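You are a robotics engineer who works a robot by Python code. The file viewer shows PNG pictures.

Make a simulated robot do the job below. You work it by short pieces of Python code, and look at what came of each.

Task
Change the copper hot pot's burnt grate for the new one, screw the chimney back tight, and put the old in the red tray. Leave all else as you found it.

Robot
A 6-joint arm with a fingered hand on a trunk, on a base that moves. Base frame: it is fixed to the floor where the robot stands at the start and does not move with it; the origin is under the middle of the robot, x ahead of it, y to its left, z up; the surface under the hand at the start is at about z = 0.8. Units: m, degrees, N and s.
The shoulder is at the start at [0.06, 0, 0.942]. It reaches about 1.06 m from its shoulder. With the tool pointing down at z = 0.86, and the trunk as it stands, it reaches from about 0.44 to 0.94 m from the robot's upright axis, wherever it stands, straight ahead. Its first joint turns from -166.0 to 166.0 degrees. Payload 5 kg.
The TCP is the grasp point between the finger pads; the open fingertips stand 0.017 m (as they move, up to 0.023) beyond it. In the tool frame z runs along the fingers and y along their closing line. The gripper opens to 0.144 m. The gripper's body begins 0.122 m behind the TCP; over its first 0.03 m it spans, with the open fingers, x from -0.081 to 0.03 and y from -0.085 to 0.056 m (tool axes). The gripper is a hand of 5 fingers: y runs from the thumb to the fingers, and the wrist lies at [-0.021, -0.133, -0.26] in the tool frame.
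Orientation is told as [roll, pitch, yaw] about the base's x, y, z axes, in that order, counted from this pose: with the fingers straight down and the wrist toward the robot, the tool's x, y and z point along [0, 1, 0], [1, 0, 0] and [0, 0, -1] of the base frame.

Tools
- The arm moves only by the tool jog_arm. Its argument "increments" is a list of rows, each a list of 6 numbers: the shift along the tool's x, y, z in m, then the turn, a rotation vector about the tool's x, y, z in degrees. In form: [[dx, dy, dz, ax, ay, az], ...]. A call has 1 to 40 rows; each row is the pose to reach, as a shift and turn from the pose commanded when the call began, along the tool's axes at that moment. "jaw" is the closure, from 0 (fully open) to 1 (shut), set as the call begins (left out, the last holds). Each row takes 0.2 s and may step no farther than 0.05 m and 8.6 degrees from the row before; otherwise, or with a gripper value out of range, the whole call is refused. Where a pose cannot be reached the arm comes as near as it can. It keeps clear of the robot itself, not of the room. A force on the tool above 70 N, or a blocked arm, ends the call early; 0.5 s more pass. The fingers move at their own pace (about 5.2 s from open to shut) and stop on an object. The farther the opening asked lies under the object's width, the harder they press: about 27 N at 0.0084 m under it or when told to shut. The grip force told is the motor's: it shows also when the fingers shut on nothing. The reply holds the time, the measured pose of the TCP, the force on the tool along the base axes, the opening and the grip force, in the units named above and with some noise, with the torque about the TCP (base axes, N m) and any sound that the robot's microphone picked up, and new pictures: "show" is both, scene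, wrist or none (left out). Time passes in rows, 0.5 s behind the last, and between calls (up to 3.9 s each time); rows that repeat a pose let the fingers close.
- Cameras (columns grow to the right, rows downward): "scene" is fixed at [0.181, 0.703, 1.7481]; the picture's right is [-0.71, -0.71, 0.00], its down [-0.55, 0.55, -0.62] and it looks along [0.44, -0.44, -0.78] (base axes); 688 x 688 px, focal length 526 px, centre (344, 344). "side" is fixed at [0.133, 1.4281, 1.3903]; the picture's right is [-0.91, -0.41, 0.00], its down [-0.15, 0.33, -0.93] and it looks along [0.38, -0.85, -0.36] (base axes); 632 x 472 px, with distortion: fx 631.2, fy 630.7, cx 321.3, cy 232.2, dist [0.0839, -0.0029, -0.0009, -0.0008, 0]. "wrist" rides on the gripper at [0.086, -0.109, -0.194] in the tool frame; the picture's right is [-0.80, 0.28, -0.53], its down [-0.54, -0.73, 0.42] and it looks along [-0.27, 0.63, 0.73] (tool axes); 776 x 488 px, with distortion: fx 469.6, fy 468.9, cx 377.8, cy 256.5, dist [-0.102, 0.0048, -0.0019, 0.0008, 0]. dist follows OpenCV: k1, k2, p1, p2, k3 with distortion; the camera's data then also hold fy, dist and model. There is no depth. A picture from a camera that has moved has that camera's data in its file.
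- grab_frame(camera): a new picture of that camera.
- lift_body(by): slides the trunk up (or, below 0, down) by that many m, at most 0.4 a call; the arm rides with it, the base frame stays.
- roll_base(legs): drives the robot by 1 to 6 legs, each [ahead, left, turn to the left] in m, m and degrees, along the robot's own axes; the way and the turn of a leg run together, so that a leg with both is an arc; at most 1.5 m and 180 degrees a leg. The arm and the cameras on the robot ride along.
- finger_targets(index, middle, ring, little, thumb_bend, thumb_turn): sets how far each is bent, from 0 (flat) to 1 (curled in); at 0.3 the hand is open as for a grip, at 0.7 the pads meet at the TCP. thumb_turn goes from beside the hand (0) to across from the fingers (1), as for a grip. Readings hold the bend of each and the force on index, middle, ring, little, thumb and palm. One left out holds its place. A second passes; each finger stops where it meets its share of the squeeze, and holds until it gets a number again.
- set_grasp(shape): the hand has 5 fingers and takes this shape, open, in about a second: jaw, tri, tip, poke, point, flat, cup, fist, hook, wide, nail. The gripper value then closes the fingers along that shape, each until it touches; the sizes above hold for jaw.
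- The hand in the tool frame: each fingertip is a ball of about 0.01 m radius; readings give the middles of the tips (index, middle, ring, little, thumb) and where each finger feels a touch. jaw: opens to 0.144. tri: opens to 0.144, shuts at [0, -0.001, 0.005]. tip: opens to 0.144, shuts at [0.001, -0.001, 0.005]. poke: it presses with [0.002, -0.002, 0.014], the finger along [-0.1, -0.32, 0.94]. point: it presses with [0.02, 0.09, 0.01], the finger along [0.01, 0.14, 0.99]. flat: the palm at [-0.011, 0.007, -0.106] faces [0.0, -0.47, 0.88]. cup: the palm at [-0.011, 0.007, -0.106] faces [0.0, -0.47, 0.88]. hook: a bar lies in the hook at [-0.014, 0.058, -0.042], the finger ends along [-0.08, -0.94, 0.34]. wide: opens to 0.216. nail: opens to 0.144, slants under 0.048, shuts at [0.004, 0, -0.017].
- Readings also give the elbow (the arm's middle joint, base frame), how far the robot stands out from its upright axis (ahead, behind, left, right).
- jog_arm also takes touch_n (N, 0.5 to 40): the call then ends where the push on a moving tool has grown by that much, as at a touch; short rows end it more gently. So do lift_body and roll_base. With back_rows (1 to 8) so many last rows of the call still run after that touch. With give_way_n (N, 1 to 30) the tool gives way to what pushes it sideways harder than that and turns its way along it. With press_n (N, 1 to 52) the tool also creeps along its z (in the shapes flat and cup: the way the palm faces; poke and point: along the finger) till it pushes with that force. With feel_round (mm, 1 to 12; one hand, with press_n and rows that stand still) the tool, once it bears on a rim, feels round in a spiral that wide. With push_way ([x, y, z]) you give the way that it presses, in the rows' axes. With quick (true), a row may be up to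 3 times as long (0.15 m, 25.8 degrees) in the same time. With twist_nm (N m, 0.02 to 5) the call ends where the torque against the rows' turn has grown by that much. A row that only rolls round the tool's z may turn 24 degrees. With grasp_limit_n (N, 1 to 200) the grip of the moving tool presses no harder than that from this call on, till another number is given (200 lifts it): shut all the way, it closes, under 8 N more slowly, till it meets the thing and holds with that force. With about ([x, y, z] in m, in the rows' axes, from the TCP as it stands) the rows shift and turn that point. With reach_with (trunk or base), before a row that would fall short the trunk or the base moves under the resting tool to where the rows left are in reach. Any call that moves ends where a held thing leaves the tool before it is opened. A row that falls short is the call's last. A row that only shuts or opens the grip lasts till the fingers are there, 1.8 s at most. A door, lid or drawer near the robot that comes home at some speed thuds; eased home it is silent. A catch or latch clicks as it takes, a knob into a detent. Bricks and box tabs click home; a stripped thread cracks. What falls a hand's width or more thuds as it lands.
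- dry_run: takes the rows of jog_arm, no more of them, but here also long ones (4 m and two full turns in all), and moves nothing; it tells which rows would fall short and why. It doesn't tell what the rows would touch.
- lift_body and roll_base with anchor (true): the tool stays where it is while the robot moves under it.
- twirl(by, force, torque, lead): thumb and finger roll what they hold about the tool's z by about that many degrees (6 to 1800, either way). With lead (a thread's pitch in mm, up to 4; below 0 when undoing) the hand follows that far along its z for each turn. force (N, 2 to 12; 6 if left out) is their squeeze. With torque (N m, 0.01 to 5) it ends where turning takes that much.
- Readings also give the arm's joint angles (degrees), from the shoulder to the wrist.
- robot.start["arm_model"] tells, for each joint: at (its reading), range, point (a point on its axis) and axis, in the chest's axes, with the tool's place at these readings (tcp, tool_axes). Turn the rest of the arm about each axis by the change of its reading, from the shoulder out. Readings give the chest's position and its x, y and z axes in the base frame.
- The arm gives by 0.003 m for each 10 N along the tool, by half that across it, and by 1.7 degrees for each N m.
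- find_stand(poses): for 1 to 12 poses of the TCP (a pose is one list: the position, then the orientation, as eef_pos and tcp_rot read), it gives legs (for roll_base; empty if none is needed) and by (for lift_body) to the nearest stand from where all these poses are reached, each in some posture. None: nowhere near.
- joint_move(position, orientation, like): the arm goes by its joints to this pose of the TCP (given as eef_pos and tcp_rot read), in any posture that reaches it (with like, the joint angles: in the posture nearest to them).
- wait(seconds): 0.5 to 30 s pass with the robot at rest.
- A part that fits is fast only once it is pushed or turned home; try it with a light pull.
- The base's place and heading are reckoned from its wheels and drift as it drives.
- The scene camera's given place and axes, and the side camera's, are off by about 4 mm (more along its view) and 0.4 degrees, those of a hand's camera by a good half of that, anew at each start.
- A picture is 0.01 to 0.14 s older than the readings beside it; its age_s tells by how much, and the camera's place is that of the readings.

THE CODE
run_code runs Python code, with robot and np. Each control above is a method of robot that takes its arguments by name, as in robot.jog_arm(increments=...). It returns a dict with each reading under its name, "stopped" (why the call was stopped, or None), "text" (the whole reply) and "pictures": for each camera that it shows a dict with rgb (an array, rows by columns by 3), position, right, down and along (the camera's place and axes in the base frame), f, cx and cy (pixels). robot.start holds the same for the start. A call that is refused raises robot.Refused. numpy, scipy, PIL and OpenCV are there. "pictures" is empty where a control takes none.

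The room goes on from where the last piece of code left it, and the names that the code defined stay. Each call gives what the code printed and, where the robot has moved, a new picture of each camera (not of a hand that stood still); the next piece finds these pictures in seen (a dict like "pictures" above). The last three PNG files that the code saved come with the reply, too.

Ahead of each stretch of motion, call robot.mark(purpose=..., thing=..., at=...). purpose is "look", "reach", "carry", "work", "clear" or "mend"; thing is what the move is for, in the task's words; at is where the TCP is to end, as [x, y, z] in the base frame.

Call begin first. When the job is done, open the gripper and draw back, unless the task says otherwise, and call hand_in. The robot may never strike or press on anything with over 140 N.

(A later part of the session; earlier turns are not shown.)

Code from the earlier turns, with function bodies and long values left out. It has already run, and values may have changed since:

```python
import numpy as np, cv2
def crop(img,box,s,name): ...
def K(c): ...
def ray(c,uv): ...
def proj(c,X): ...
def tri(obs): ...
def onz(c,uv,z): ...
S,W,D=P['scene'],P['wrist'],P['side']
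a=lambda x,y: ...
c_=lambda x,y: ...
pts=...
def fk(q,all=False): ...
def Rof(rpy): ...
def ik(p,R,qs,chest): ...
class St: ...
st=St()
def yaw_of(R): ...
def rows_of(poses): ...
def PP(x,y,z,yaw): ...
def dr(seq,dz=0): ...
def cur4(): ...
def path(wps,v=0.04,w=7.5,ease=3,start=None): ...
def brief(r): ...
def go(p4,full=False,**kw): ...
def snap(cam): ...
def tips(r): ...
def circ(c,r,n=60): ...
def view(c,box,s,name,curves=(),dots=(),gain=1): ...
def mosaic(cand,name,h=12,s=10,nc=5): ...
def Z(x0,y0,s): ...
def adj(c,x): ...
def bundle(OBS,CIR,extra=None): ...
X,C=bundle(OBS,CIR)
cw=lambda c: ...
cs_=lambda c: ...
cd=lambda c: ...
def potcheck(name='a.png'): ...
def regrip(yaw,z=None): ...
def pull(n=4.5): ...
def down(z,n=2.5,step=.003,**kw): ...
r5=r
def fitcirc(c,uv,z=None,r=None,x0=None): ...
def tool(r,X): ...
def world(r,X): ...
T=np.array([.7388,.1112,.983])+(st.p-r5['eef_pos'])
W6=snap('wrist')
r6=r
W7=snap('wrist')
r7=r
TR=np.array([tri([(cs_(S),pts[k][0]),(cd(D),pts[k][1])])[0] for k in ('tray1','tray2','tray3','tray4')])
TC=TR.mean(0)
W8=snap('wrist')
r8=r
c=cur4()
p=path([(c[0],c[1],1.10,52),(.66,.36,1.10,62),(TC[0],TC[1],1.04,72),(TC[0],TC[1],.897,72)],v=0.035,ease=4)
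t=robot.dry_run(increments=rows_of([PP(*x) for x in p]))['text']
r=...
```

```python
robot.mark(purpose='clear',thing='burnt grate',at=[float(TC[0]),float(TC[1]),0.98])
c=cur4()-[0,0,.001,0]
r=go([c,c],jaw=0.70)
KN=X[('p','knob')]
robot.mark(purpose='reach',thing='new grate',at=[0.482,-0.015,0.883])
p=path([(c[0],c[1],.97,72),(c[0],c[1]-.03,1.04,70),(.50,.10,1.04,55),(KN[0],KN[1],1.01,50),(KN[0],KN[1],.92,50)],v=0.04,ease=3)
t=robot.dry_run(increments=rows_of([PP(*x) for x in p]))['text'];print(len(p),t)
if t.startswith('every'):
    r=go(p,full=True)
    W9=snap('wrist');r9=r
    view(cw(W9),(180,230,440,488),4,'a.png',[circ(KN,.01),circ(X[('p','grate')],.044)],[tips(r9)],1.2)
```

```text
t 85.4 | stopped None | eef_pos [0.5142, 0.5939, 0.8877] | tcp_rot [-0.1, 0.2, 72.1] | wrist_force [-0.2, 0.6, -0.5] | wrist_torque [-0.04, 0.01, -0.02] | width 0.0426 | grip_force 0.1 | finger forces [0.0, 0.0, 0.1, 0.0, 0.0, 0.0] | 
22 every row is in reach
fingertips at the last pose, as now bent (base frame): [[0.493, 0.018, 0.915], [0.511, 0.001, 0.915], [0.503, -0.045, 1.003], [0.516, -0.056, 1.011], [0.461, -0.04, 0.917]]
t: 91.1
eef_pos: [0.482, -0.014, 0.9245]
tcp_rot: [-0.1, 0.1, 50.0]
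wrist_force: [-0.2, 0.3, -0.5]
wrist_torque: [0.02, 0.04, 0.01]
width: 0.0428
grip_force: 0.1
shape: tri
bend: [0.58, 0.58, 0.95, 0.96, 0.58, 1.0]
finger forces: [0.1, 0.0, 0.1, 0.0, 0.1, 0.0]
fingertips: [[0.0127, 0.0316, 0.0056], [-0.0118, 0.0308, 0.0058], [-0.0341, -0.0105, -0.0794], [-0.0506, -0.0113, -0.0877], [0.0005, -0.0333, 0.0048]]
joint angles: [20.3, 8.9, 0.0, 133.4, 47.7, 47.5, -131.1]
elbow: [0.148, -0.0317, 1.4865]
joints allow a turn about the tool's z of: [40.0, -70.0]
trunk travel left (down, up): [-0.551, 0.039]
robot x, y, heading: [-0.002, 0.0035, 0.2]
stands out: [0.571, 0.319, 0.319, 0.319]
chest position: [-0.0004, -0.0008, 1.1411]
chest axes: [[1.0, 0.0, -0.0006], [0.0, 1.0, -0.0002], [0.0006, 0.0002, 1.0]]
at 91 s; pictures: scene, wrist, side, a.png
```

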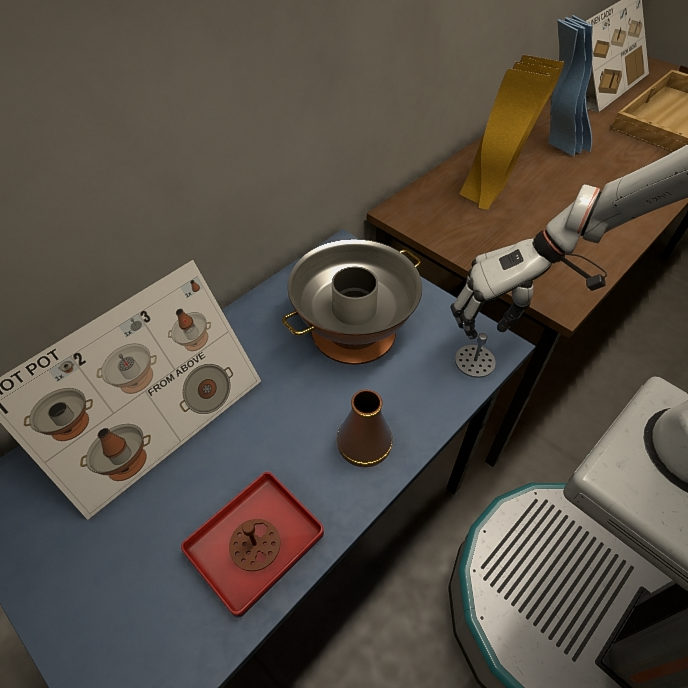

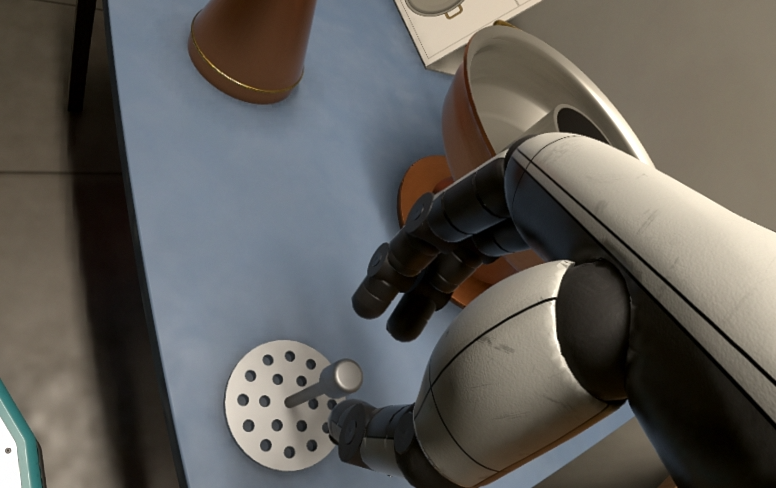

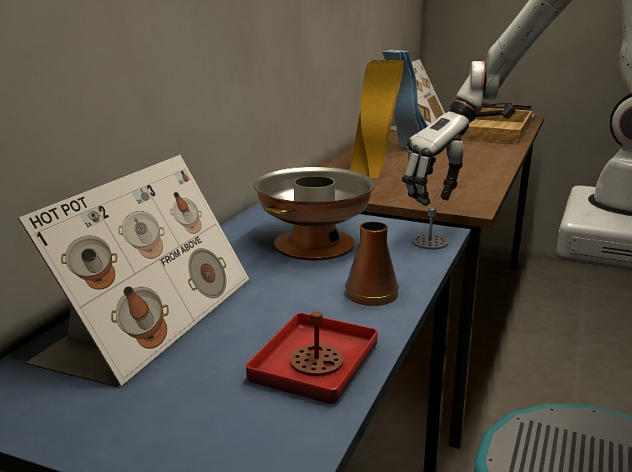

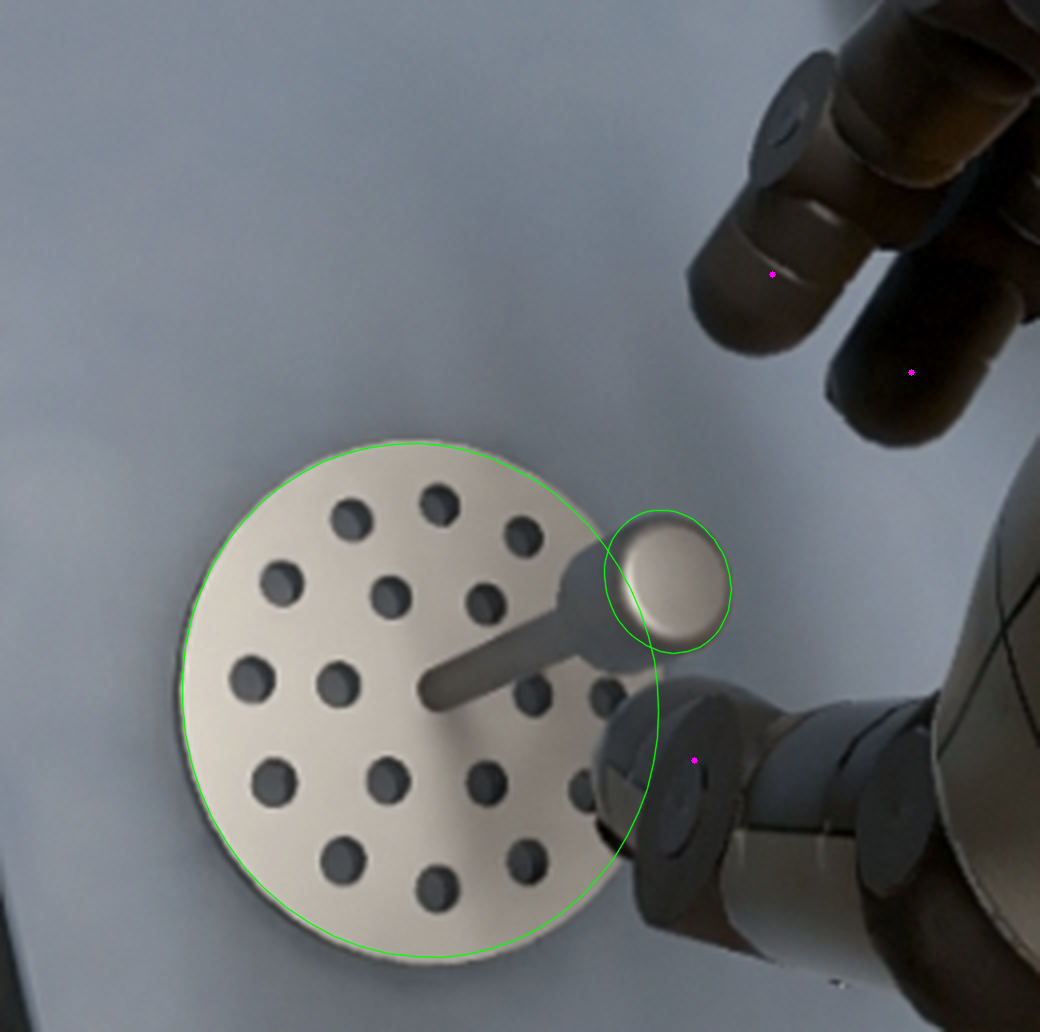

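```python
st.p=np.array(r9['eef_pos'])
T=np.r_[KN[:2]-[.0004,.0005],.883]
r=go(path([(T[0],T[1],.9,50),(*T,50)],v=0.012,ease=2),jaw=0.76)
W10=snap('wrist');r10=r
r=go([cur4()]*3,jaw=1.0,grasp_limit_n=12,full=True)
W11=snap('wrist');r11=r
view(cw(W10),(180,230,440,488),4,'a.png',[],[tips(r10)],1.2)
view(cw(W11),(180,230,440,488),4,'b.png',[],[tips(r11)],1.2)
```

```text
t 92.5 | stopped None | eef_pos [0.4831, -0.0172, 0.8813] | tcp_rot [-0.1, 0.0, 50.1] | wrist_force [0.8, 0.1, -0.3] | wrist_torque [0.01, -0.05, 0.02] | width 0.0334 | grip_force 0.0 | finger forces [0.0, 0.0, 0.1, 0.1, 0.0, 0.0] | 
t: 95.1
eef_pos: [0.4832, -0.0172, 0.8813]
tcp_rot: [-0.1, -0.1, 50.1]
wrist_force: [0.1, 0.6, 0.7]
mean force: [0.05, 0.24, -0.01]
wrist_torque: [-0.01, -0.02, 0.03]
width: 0.0102
grip_force: 11.8
shape: tri
bend: [0.68, 0.69, 1.0, 1.0, 0.66, 1.0]
finger forces: [6.1, 6.3, 0.0, 0.0, 10.0, 0.1]
fingertips: [[0.0132, 0.0135, 0.0054], [-0.0116, 0.0133, 0.0052], [-0.0343, -0.0073, -0.0935], [-0.052, -0.008, -0.0995], [0.0007, -0.0173, 0.0037]]
touch: [[0.0073, 0.0079, 0.0057], [-0.007, 0.0073, 0.0062], -, -, [0.0002, -0.0087, 0.0038]]
joint angles: [20.6, 15.4, 0.0, 133.6, 55.8, 44.2, -139.8]
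elbow: [0.1833, -0.045, 1.4726]
joints allow a turn about the tool's z of: [40.0, -60.0]
trunk travel left (down, up): [-0.551, 0.039]
robot x, y, heading: [-0.002, 0.0035, 0.2]
stands out: [0.572, 0.319, 0.319, 0.319]
chest position: [-0.0002, -0.0008, 1.1411]
chest axes: [[1.0, 0.0, -0.0008], [0.0, 1.0, -0.0002], [0.0008, 0.0002, 1.0]]
at 95 s; pictures: scene, wrist, side, a.png, b.png
```

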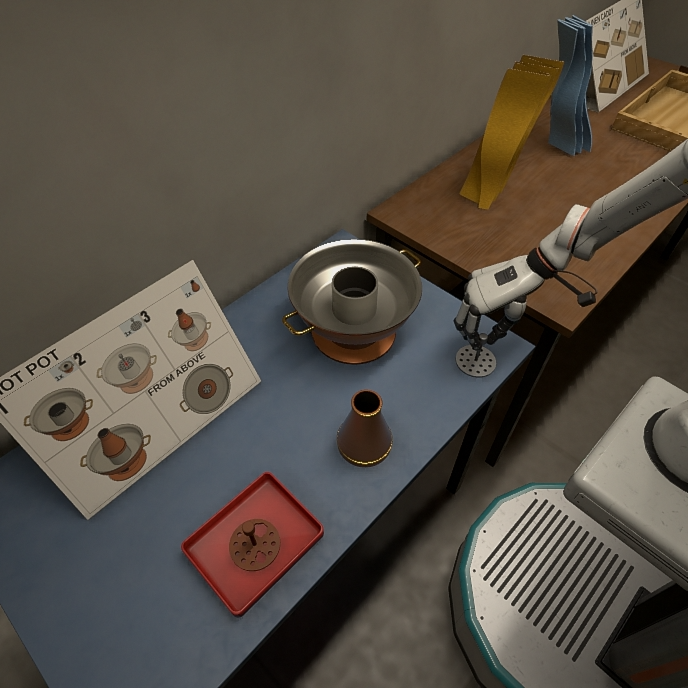

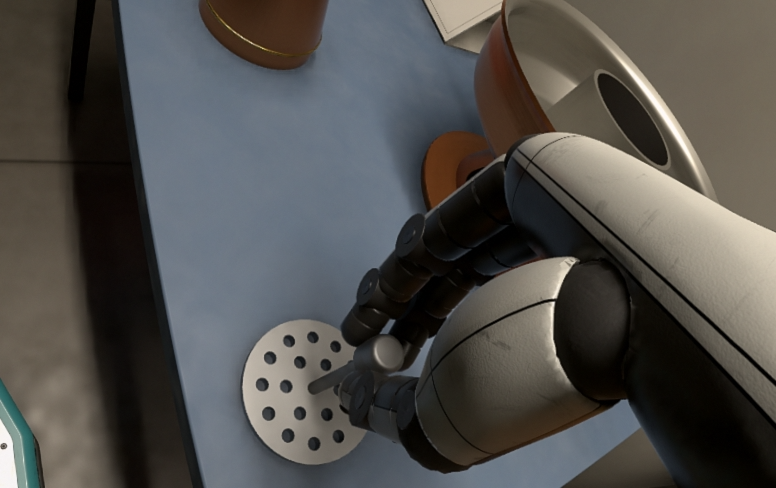

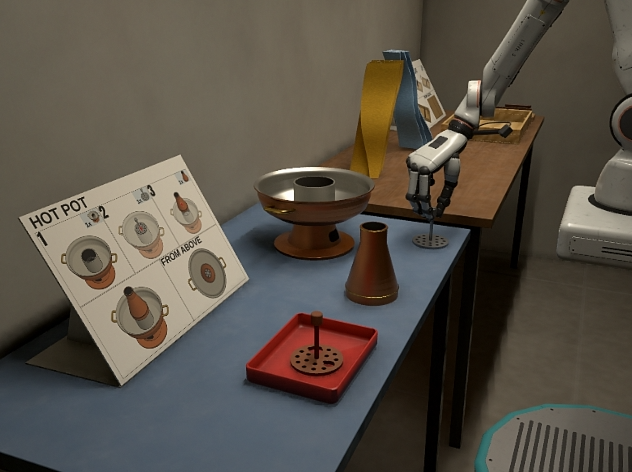

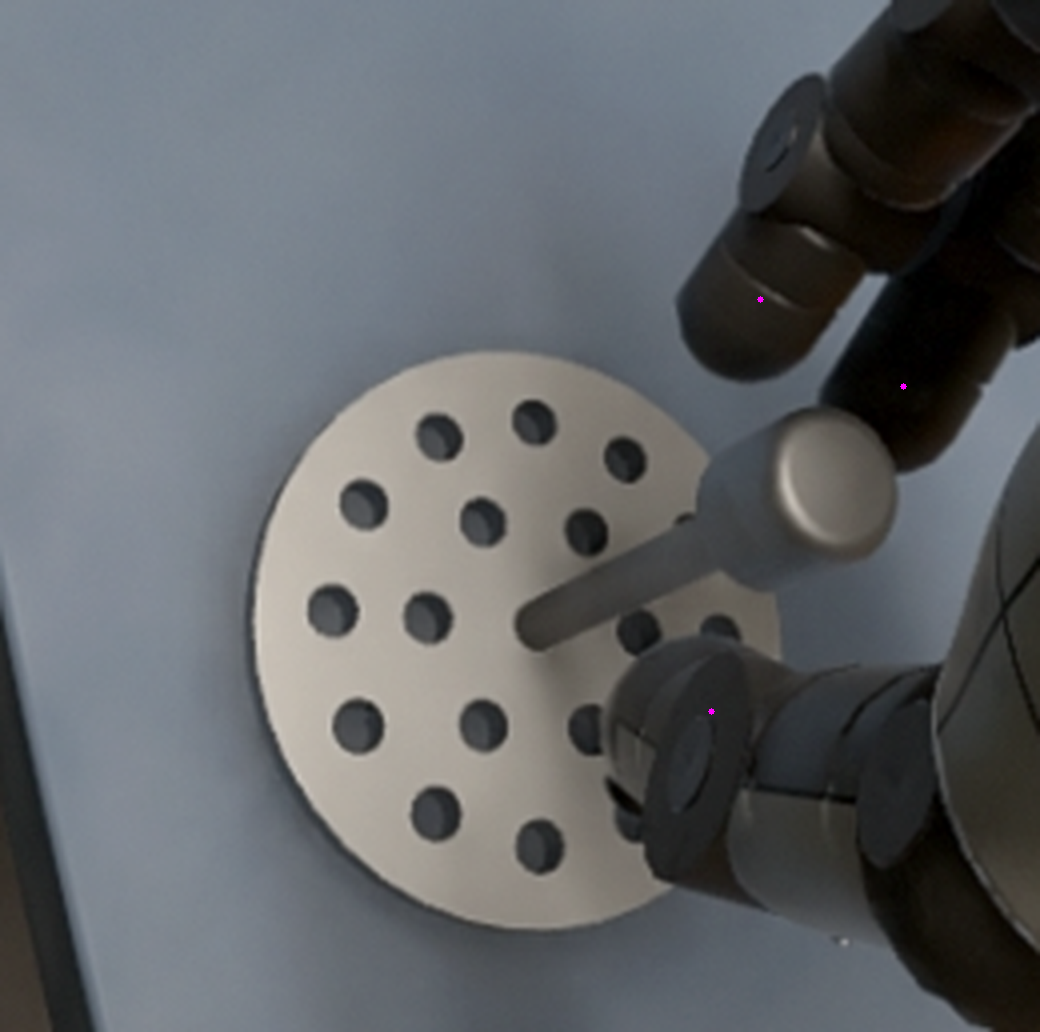

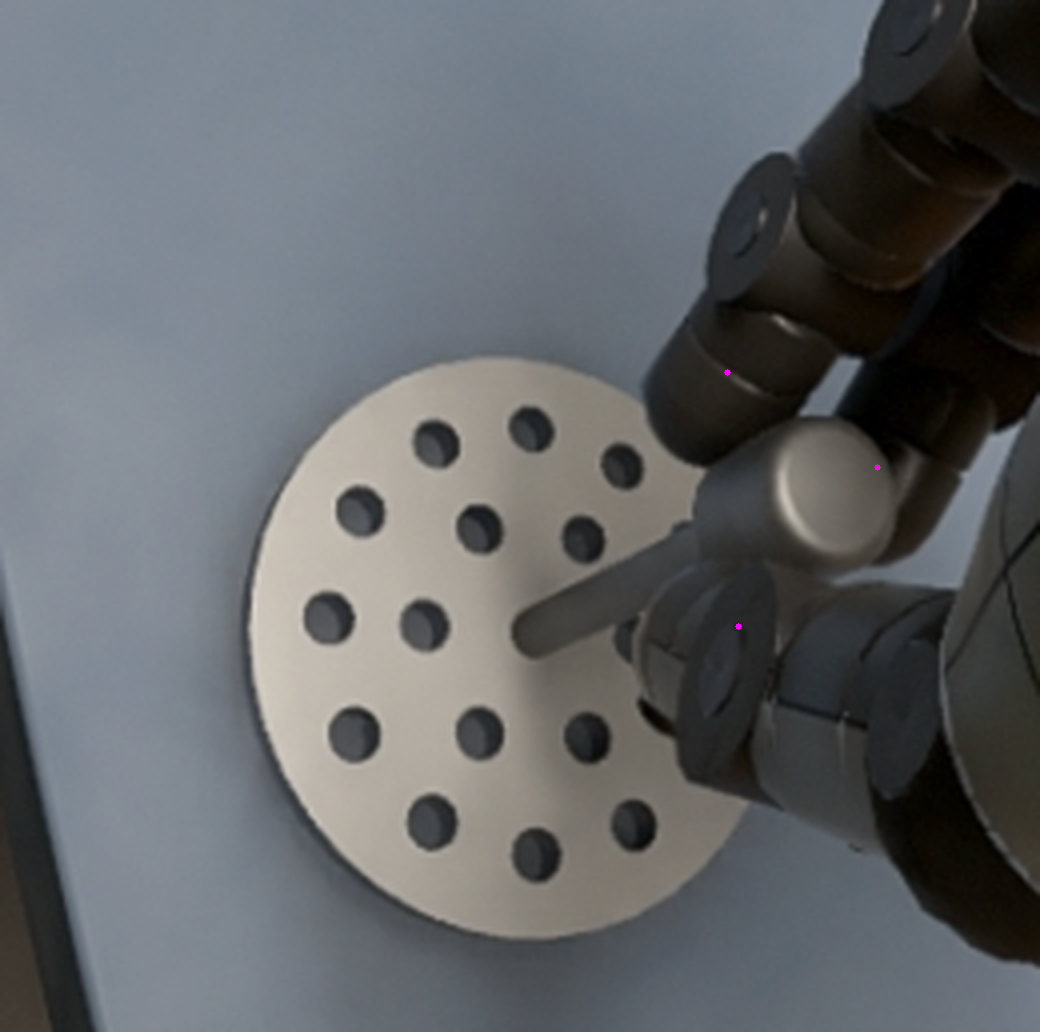

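```python
robot.mark(purpose='carry',thing='new grate',at=[0.740,0.113,0.982])
st.p=(st.p+np.array(r11['eef_pos']))/2
c=cur4()
p=path([(c[0],c[1],.98,50),(c[0]+.03,c[1]+.015,1.10,50),(.7405,.1128,1.11,50),(.7405,.1128,1.056,50)],v=0.03,ease=4)
print(np.array(p))
t=robot.dry_run(increments=rows_of([PP(*x) for x in p]))['text'];print(len(p),t)
if t.startswith('every'):
    r=go(p,full=True)
    W12=snap('wrist');r12=r
    view(cw(W12),(180,230,440,488),4,'a.png',[],[tips(r12)],1.4)
    view(cd(snap('side')),(280,140,350,205),14,'b.png',[],[],1.4)
```

```text
[[ 0.4826 -0.0163  0.8896 50.    ]
 [ 0.4828 -0.0162  0.9046 50.    ]
 [ 0.4834 -0.0159  0.927  50.    ]
 [ 0.4852 -0.015   0.9568 50.    ]
 [ 0.488  -0.0136  0.9866 50.    ]
 [ 0.4925 -0.0114  1.0161 50.    ]
 [ 0.499  -0.0081  1.045  50.    ]
 [ 0.514  -0.0006  1.0695 50.    ]
 [ 0.5363  0.0106  1.0857 50.    ]
 [ 0.5615  0.0232  1.0955 50.    ]
 [ 0.5878  0.0363  1.1013 50.    ]
 [ 0.6144  0.0496  1.1043 50.    ]
 [ 0.6411  0.063   1.1054 50.    ]
 [ 0.6678  0.0764  1.1046 50.    ]
 [ 0.6943  0.0897  1.1008 50.    ]
 [ 0.7196  0.1023  1.0914 50.    ]
 [ 0.7348  0.11    1.0771 50.    ]
 [ 0.7399  0.1125  1.0634 50.    ]
 [ 0.7405  0.1128  1.056  50.    ]]
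19 every row is in reach
fingertips at the last pose, as now bent (base frame): [[0.739, 0.131, 1.047], [0.758, 0.115, 1.048], [0.763, 0.085, 1.146], [0.775, 0.073, 1.153], [0.729, 0.099, 1.049]]
t: 99.4
eef_pos: [0.7407, 0.1127, 1.053]
tcp_rot: [0.0, 0.1, 49.9]
wrist_force: [-0.3, 0.2, -3.5]
wrist_torque: [-0.01, 0.0, 0.03]
width: 0.0102
grip_force: 11.6
shape: tri
bend: [0.68, 0.69, 1.0, 1.0, 0.66, 1.0]
finger forces: [6.1, 6.1, 0.1, 0.1, 9.7, 0.1]
fingertips: [[0.0134, 0.0139, 0.006], [-0.012, 0.0131, 0.0059], [-0.0362, -0.0058, -0.093], [-0.052, -0.008, -0.0995], [0.0007, -0.0173, 0.0037]]
touch: [[0.0074, 0.0085, 0.007], [-0.0066, 0.0067, 0.0062], -, -, [0.0014, -0.0092, 0.0038]]
joint angles: [0.3, 30.2, 0.0, 81.1, 22.1, 57.8, -85.8]
elbow: [0.2722, -0.0015, 1.4273]
joints allow a turn about the tool's z of: [30.0, -60.0]
trunk travel left (down, up): [-0.551, 0.039]
robot x, y, heading: [-0.002, 0.0035, 0.2]
stands out: [0.829, 0.319, 0.319, 0.319]
chest position: [0.0015, 0.0011, 1.1427]
chest axes: [[1.0, 0.0, -0.0016], [0.0, 1.0, -0.0005], [0.0016, 0.0005, 1.0]]
at 99 s; pictures: scene, wrist, side, a.png, b.png
```

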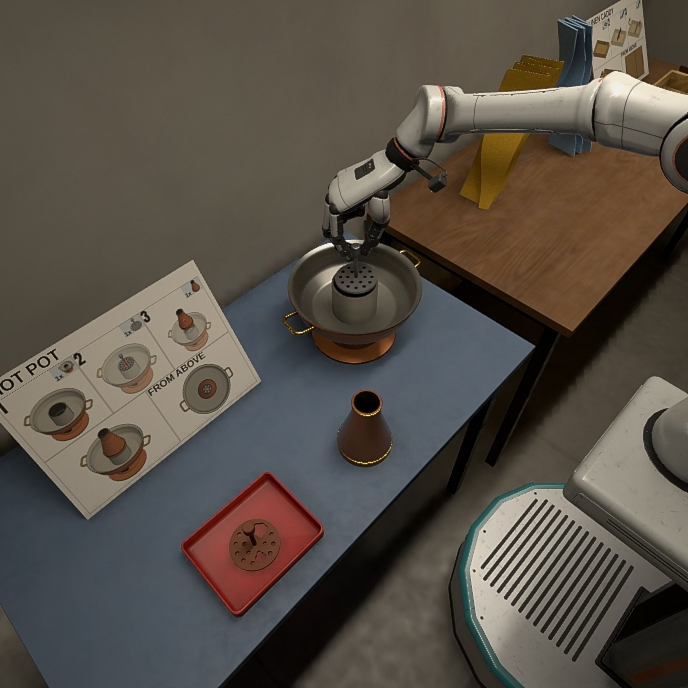

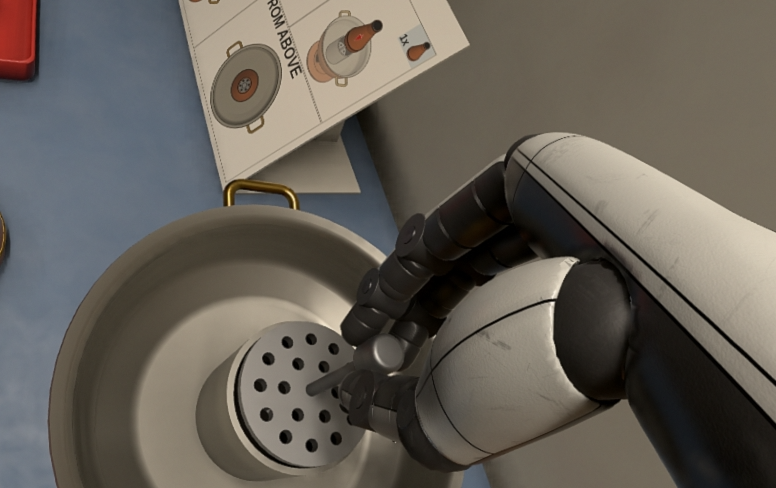

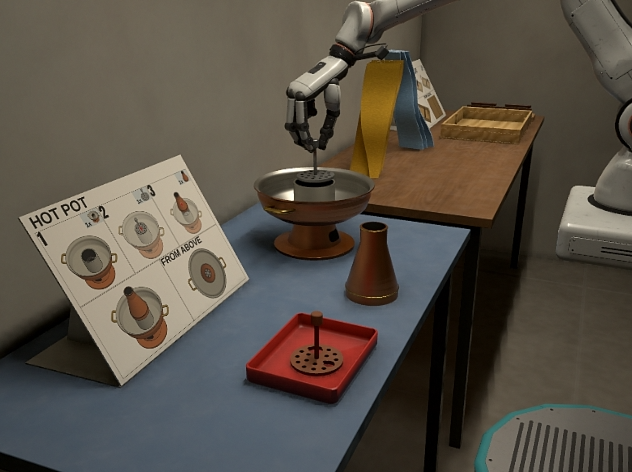

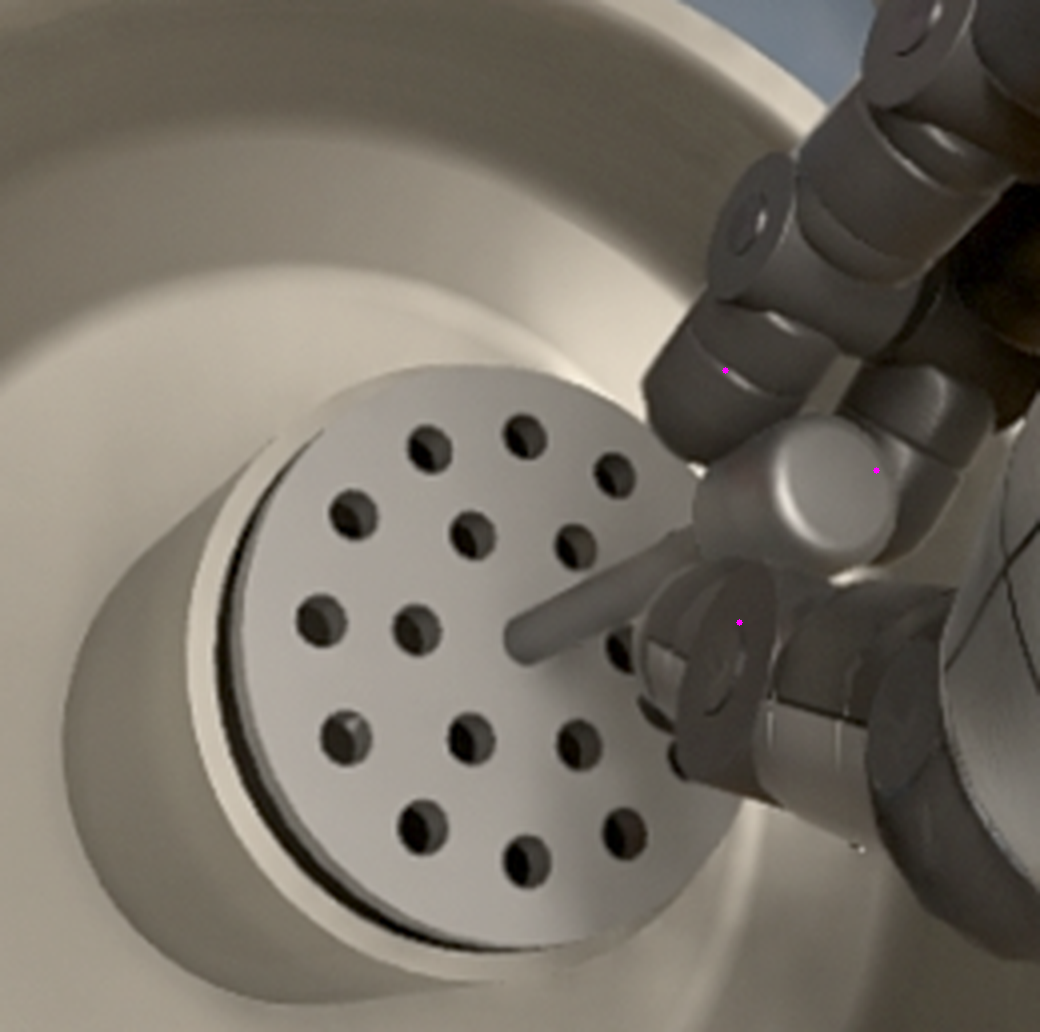

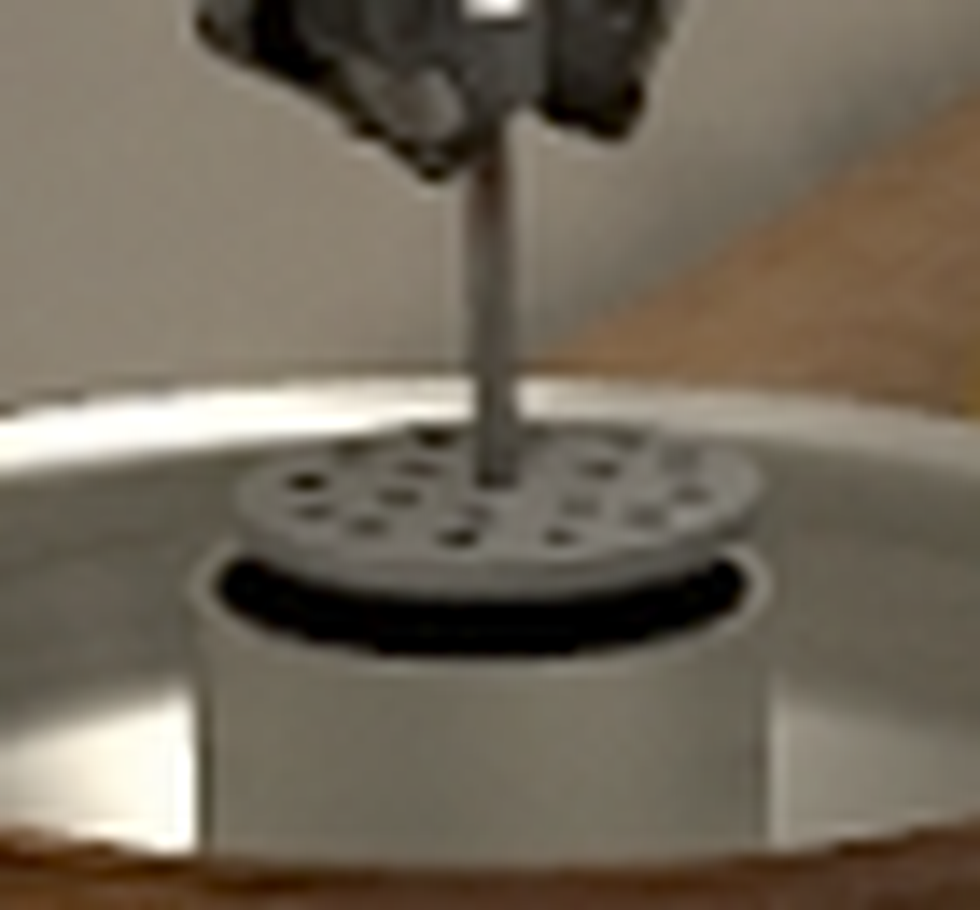

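```python
z12=Z(180,230,4);zd=Z(280,140,14);c12=cw(W12)
def avg(cam,n=6):
    L=[snap(cam) for i in range(n)];d=dict(L[0]);d['rgb']=np.mean([x['rgb'] for x in L],0).round().astype(np.uint8);return d
holes=z12([(524,436),(430,448),(353,514),(321,620),(346,738),(422,827),(527,861),(625,833),(614,475)])
holes2=z12([(472,535),(417,629),(471,738),(579,745),(575,546)])
for z in (.972,.974,.976,.978): print(z,fitcirc(c12,holes,z=z,x0=[.74,.113,.033]),fitcirc(c12,holes2,z=z,x0=[.74,.113,.02]))
inner=z12([(320,432),(262,497),(228,575),(217,655),(230,745),(275,835),(340,900),(420,941),(505,955)])
outer=z12([(272,440),(215,525),(188,640),(205,755),(255,852),(330,928),(420,972),(500,984)])
for z in (.958,.960,.962): print(z,fitcirc(c12,inner,z=z,x0=[.74,.113,.045]),fitcirc(c12,outer,z=z,x0=[.74,.113,.05]))
dc=fitcirc(c12,holes,z=.975,x0=[.74,.113,.033])[0];uv=proj(c12,[dc[0],dc[1],.975])[0]
print('disc',tri([(c12,uv),(cd(D),zd([(500,490)])[0])]))
print('tube side',onz(cd(D),zd([(482,586)])[0],.9603))
S12=avg('scene');D12=avg('side')
view(cs_(S12),(320,245,390,315),14,'a.png',[],[],1.4)
view(cd(D12),(280,140,350,205),14,'b.png',[],[],1.4)
```

```text
0.972 (array([0.7399, 0.1113, 0.0337]), 0.0002328290418135772) (array([0.7401, 0.1113, 0.0184]), 0.0001244002564114347)
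0.974 (array([0.7389, 0.1111, 0.0335]), 0.00023109294028530355) (array([0.7391, 0.1111, 0.0183]), 0.00012349195223490753)
0.976 (array([0.7379, 0.1109, 0.0333]), 0.00022935748040919826) (array([0.738 , 0.1109, 0.0181]), 0.00012258378598981748)
0.978 (array([0.7369, 0.1107, 0.033 ]), 0.00022762291008525664) (array([0.737 , 0.1107, 0.018 ]), 0.00012167555903416174)
0.958 (array([0.7417, 0.1113, 0.0469]), 0.0001285092506378548) (array([0.7419, 0.1115, 0.0514]), 0.00016524472952679)
0.96 (array([0.7407, 0.1111, 0.0465]), 0.00012761676243179553) (array([0.7409, 0.1113, 0.051 ]), 0.0001640974769633477)
0.962 (array([0.7397, 0.1109, 0.0462]), 0.0001267242084668288) (array([0.74  , 0.1111, 0.0506]), 0.00016295021575553725)
disc (array([0.7377, 0.1108, 0.9762]), [array([-0.1,  0.1]), array([-0., -0.])])
tube side [0.7389 0.1155 0.9603]
at 99 s; pictures: a.png, b.png
```

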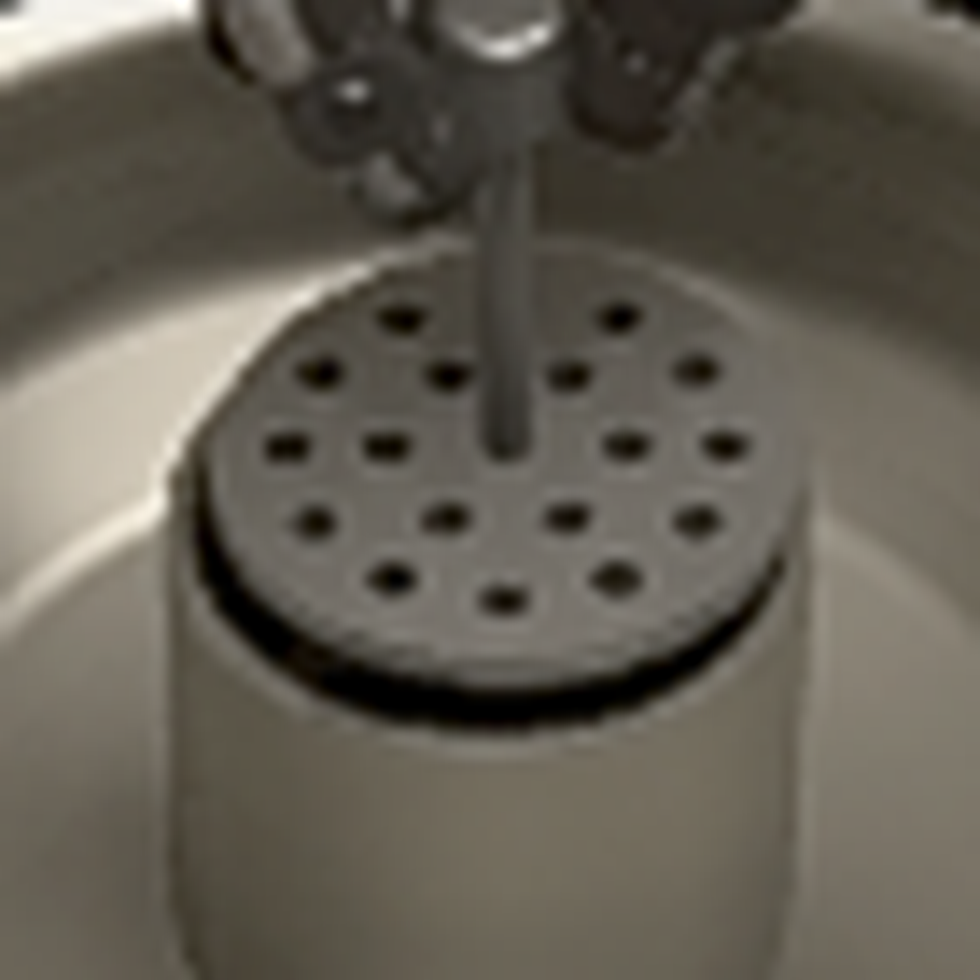

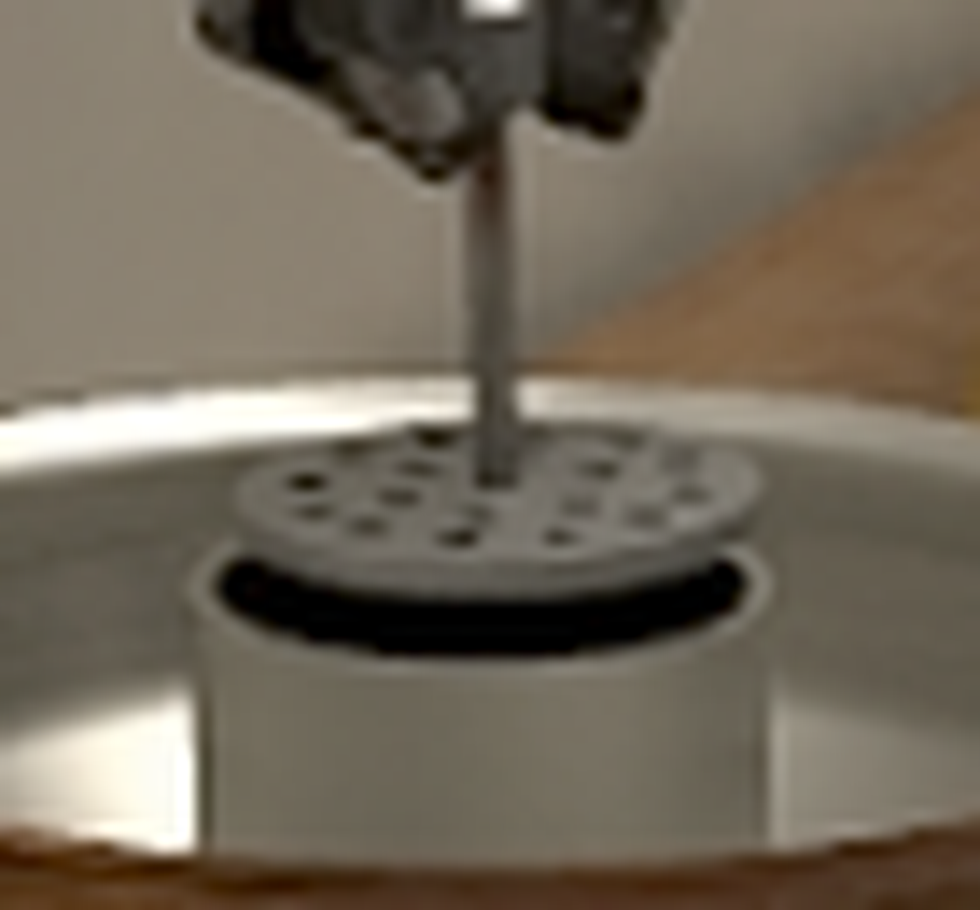

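```python
c=cur4()
r=go([c+[.0015,.0002,-.002,0],c+[.003,.0004,-.004,0],c+[.003,.0004,-.006,0]],touch_n=3)
W13=snap('wrist');r13=r
view(cw(W13),(180,230,440,488),4,'c.png',[],[],1.4)
view(cs_(snap('scene')),(320,245,390,315),14,'a.png',[],[],1.4)
view(cd(snap('side')),(280,140,350,205),14,'b.png',[],[],1.4)
```

```text
t 100.5 | stopped None | eef_pos [0.7428, 0.114, 1.0469] | tcp_rot [0.0, 0.1, 49.9] | wrist_force [0.3, -0.5, -3.4] | wrist_torque [0.0, -0.03, 0.0] | width 0.0102 | grip_force 11.2 | finger forces [6.1, 6.0, 0.1, 0.0, 9.7, 0.1] |
at 100 s; pictures: scene, wrist, side, c.png, a.png, b.png
```

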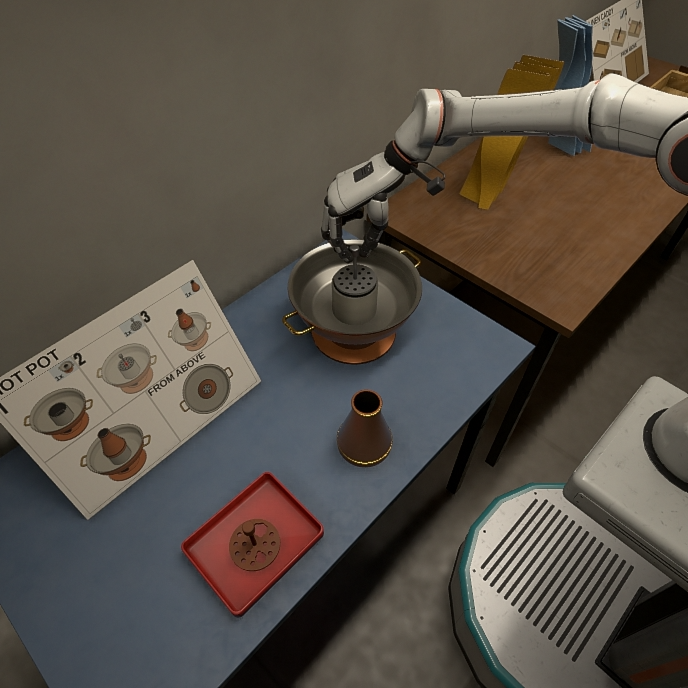

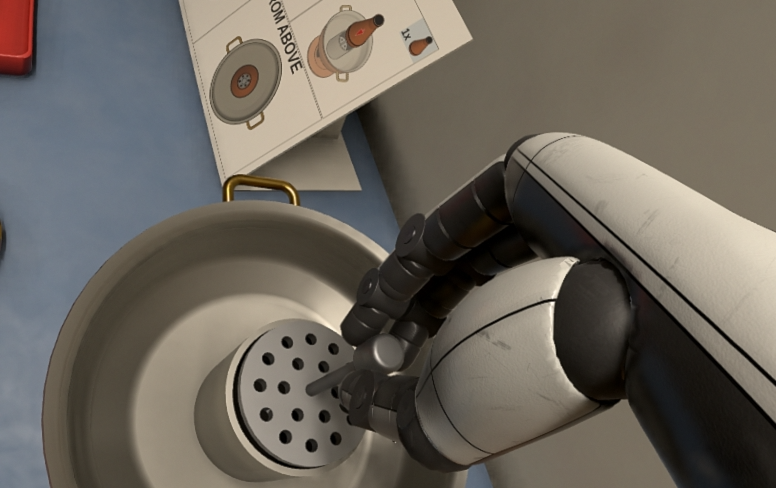

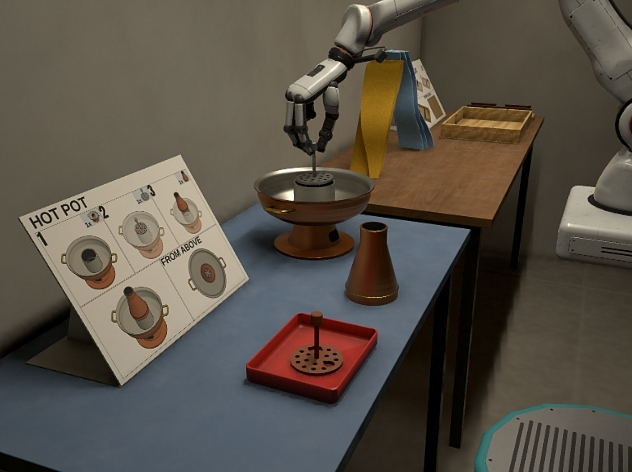

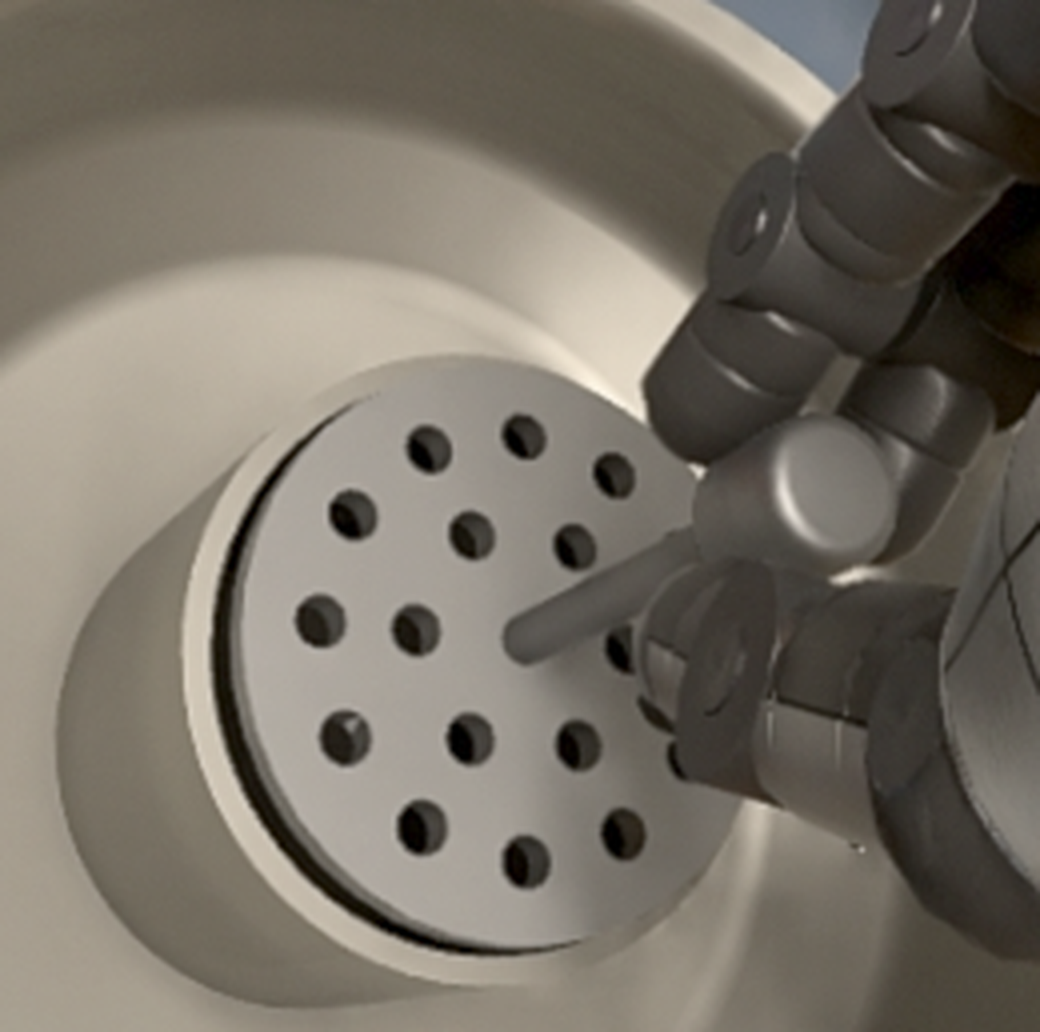

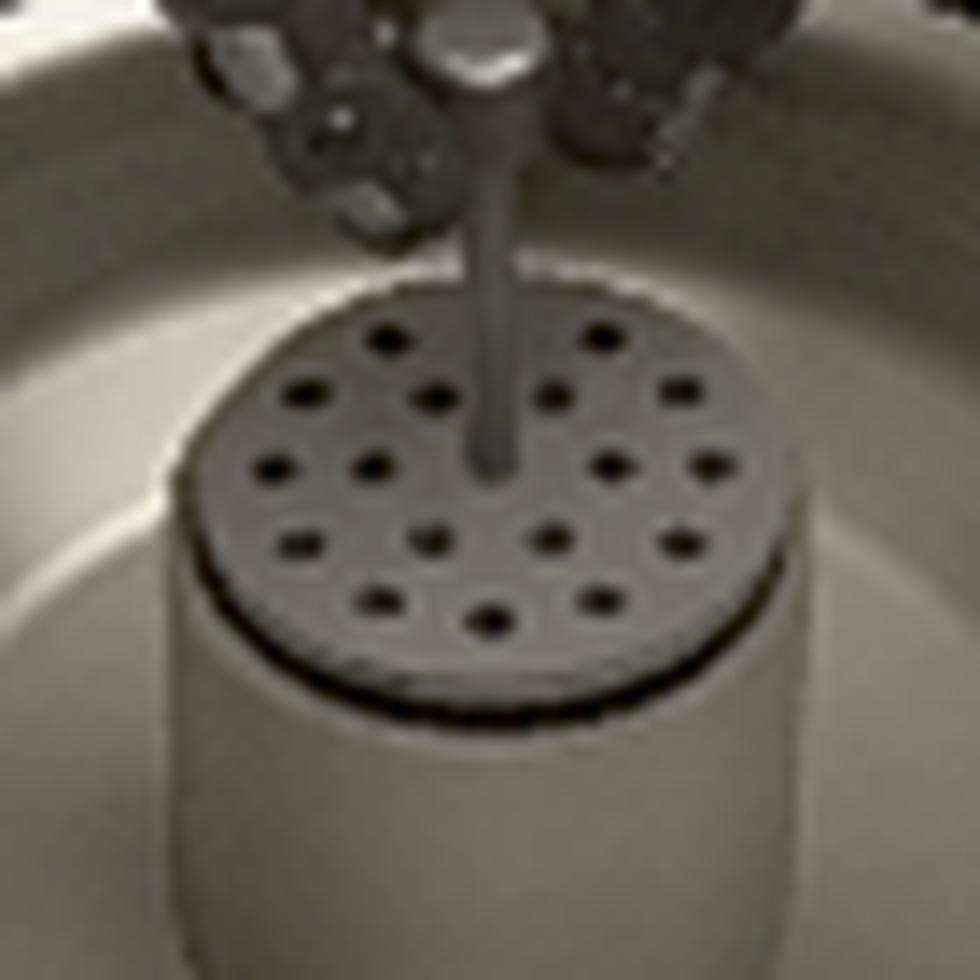

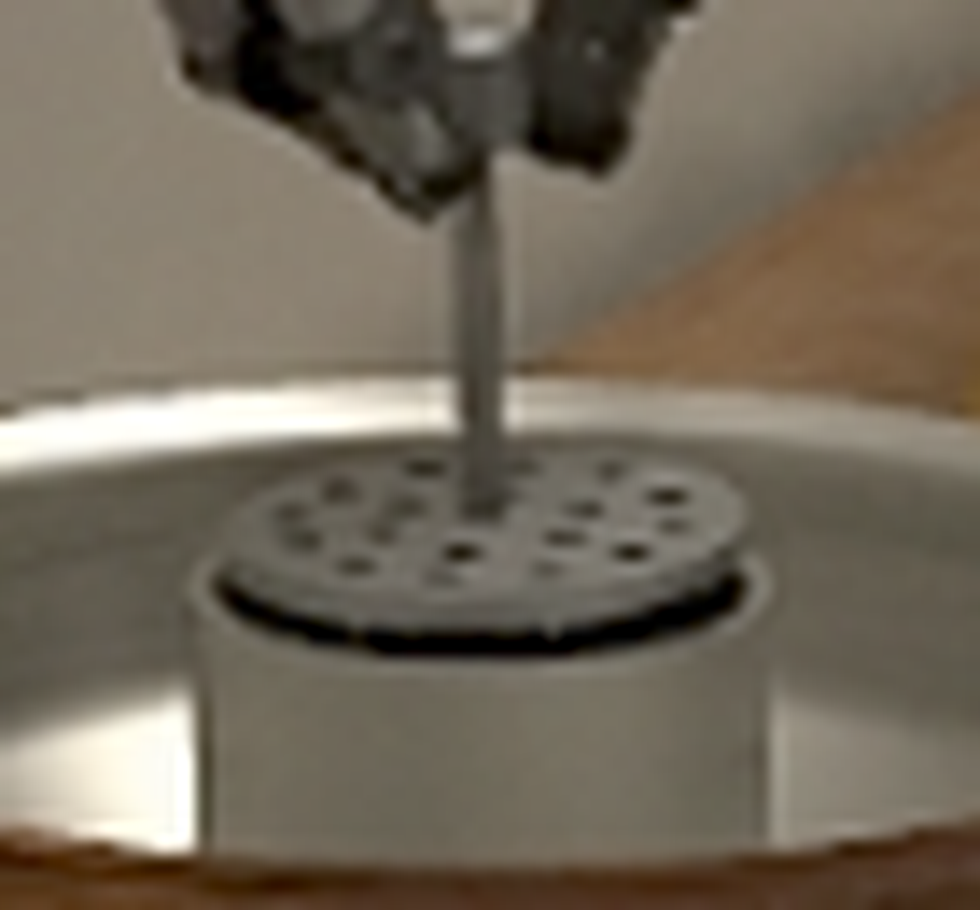

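```python
r=down(0.976,3.5,step=.004,full=True)
W14=snap('wrist');r14=r
view(cw(W14),(220,230,480,470),4,'c.png',[],[],1.4)
```

```text
t: 104.7
eef_pos: [0.7442, 0.1143, 0.9824]
tcp_rot: [0.0, 0.1, 49.9]
wrist_force: [-0.2, -0.4, -2.2]
wrist_torque: [-0.01, -0.03, -0.02]
width: 0.0099
grip_force: 12.3
shape: tri
bend: [0.68, 0.68, 1.0, 1.0, 0.66, 1.0]
finger forces: [6.3, 6.9, 0.0, 0.0, 9.9, 0.0]
fingertips: [[0.0125, 0.0132, 0.0059], [-0.012, 0.0131, 0.0059], [-0.0362, -0.0058, -0.093], [-0.052, -0.008, -0.0995], [0.0007, -0.0173, 0.0037]]
touch: [[0.0066, 0.0081, 0.0066], [-0.0075, 0.0077, 0.0063], -, -, [-0.0001, -0.0099, 0.0039]]
joint angles: [0.2, 35.0, 0.0, 84.2, 29.0, 50.5, -90.7]
elbow: [0.294, -0.0001, 1.4107]
joints allow a turn about the tool's z of: [30.0, -60.0]
trunk travel left (down, up): [-0.551, 0.039]
robot x, y, heading: [-0.002, 0.0035, 0.2]
stands out: [0.832, 0.319, 0.319, 0.319]
chest position: [0.0016, 0.0011, 1.1426]
chest axes: [[1.0, 0.0, -0.0017], [0.0, 1.0, -0.0005], [0.0017, 0.0005, 1.0]]
stopped in row 19: the force on the tool changed by as much as was asked; the commanded pose now lies on the row's line, as far along as the tool got
at 105 s; pictures: scene, wrist, side, c.png
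```

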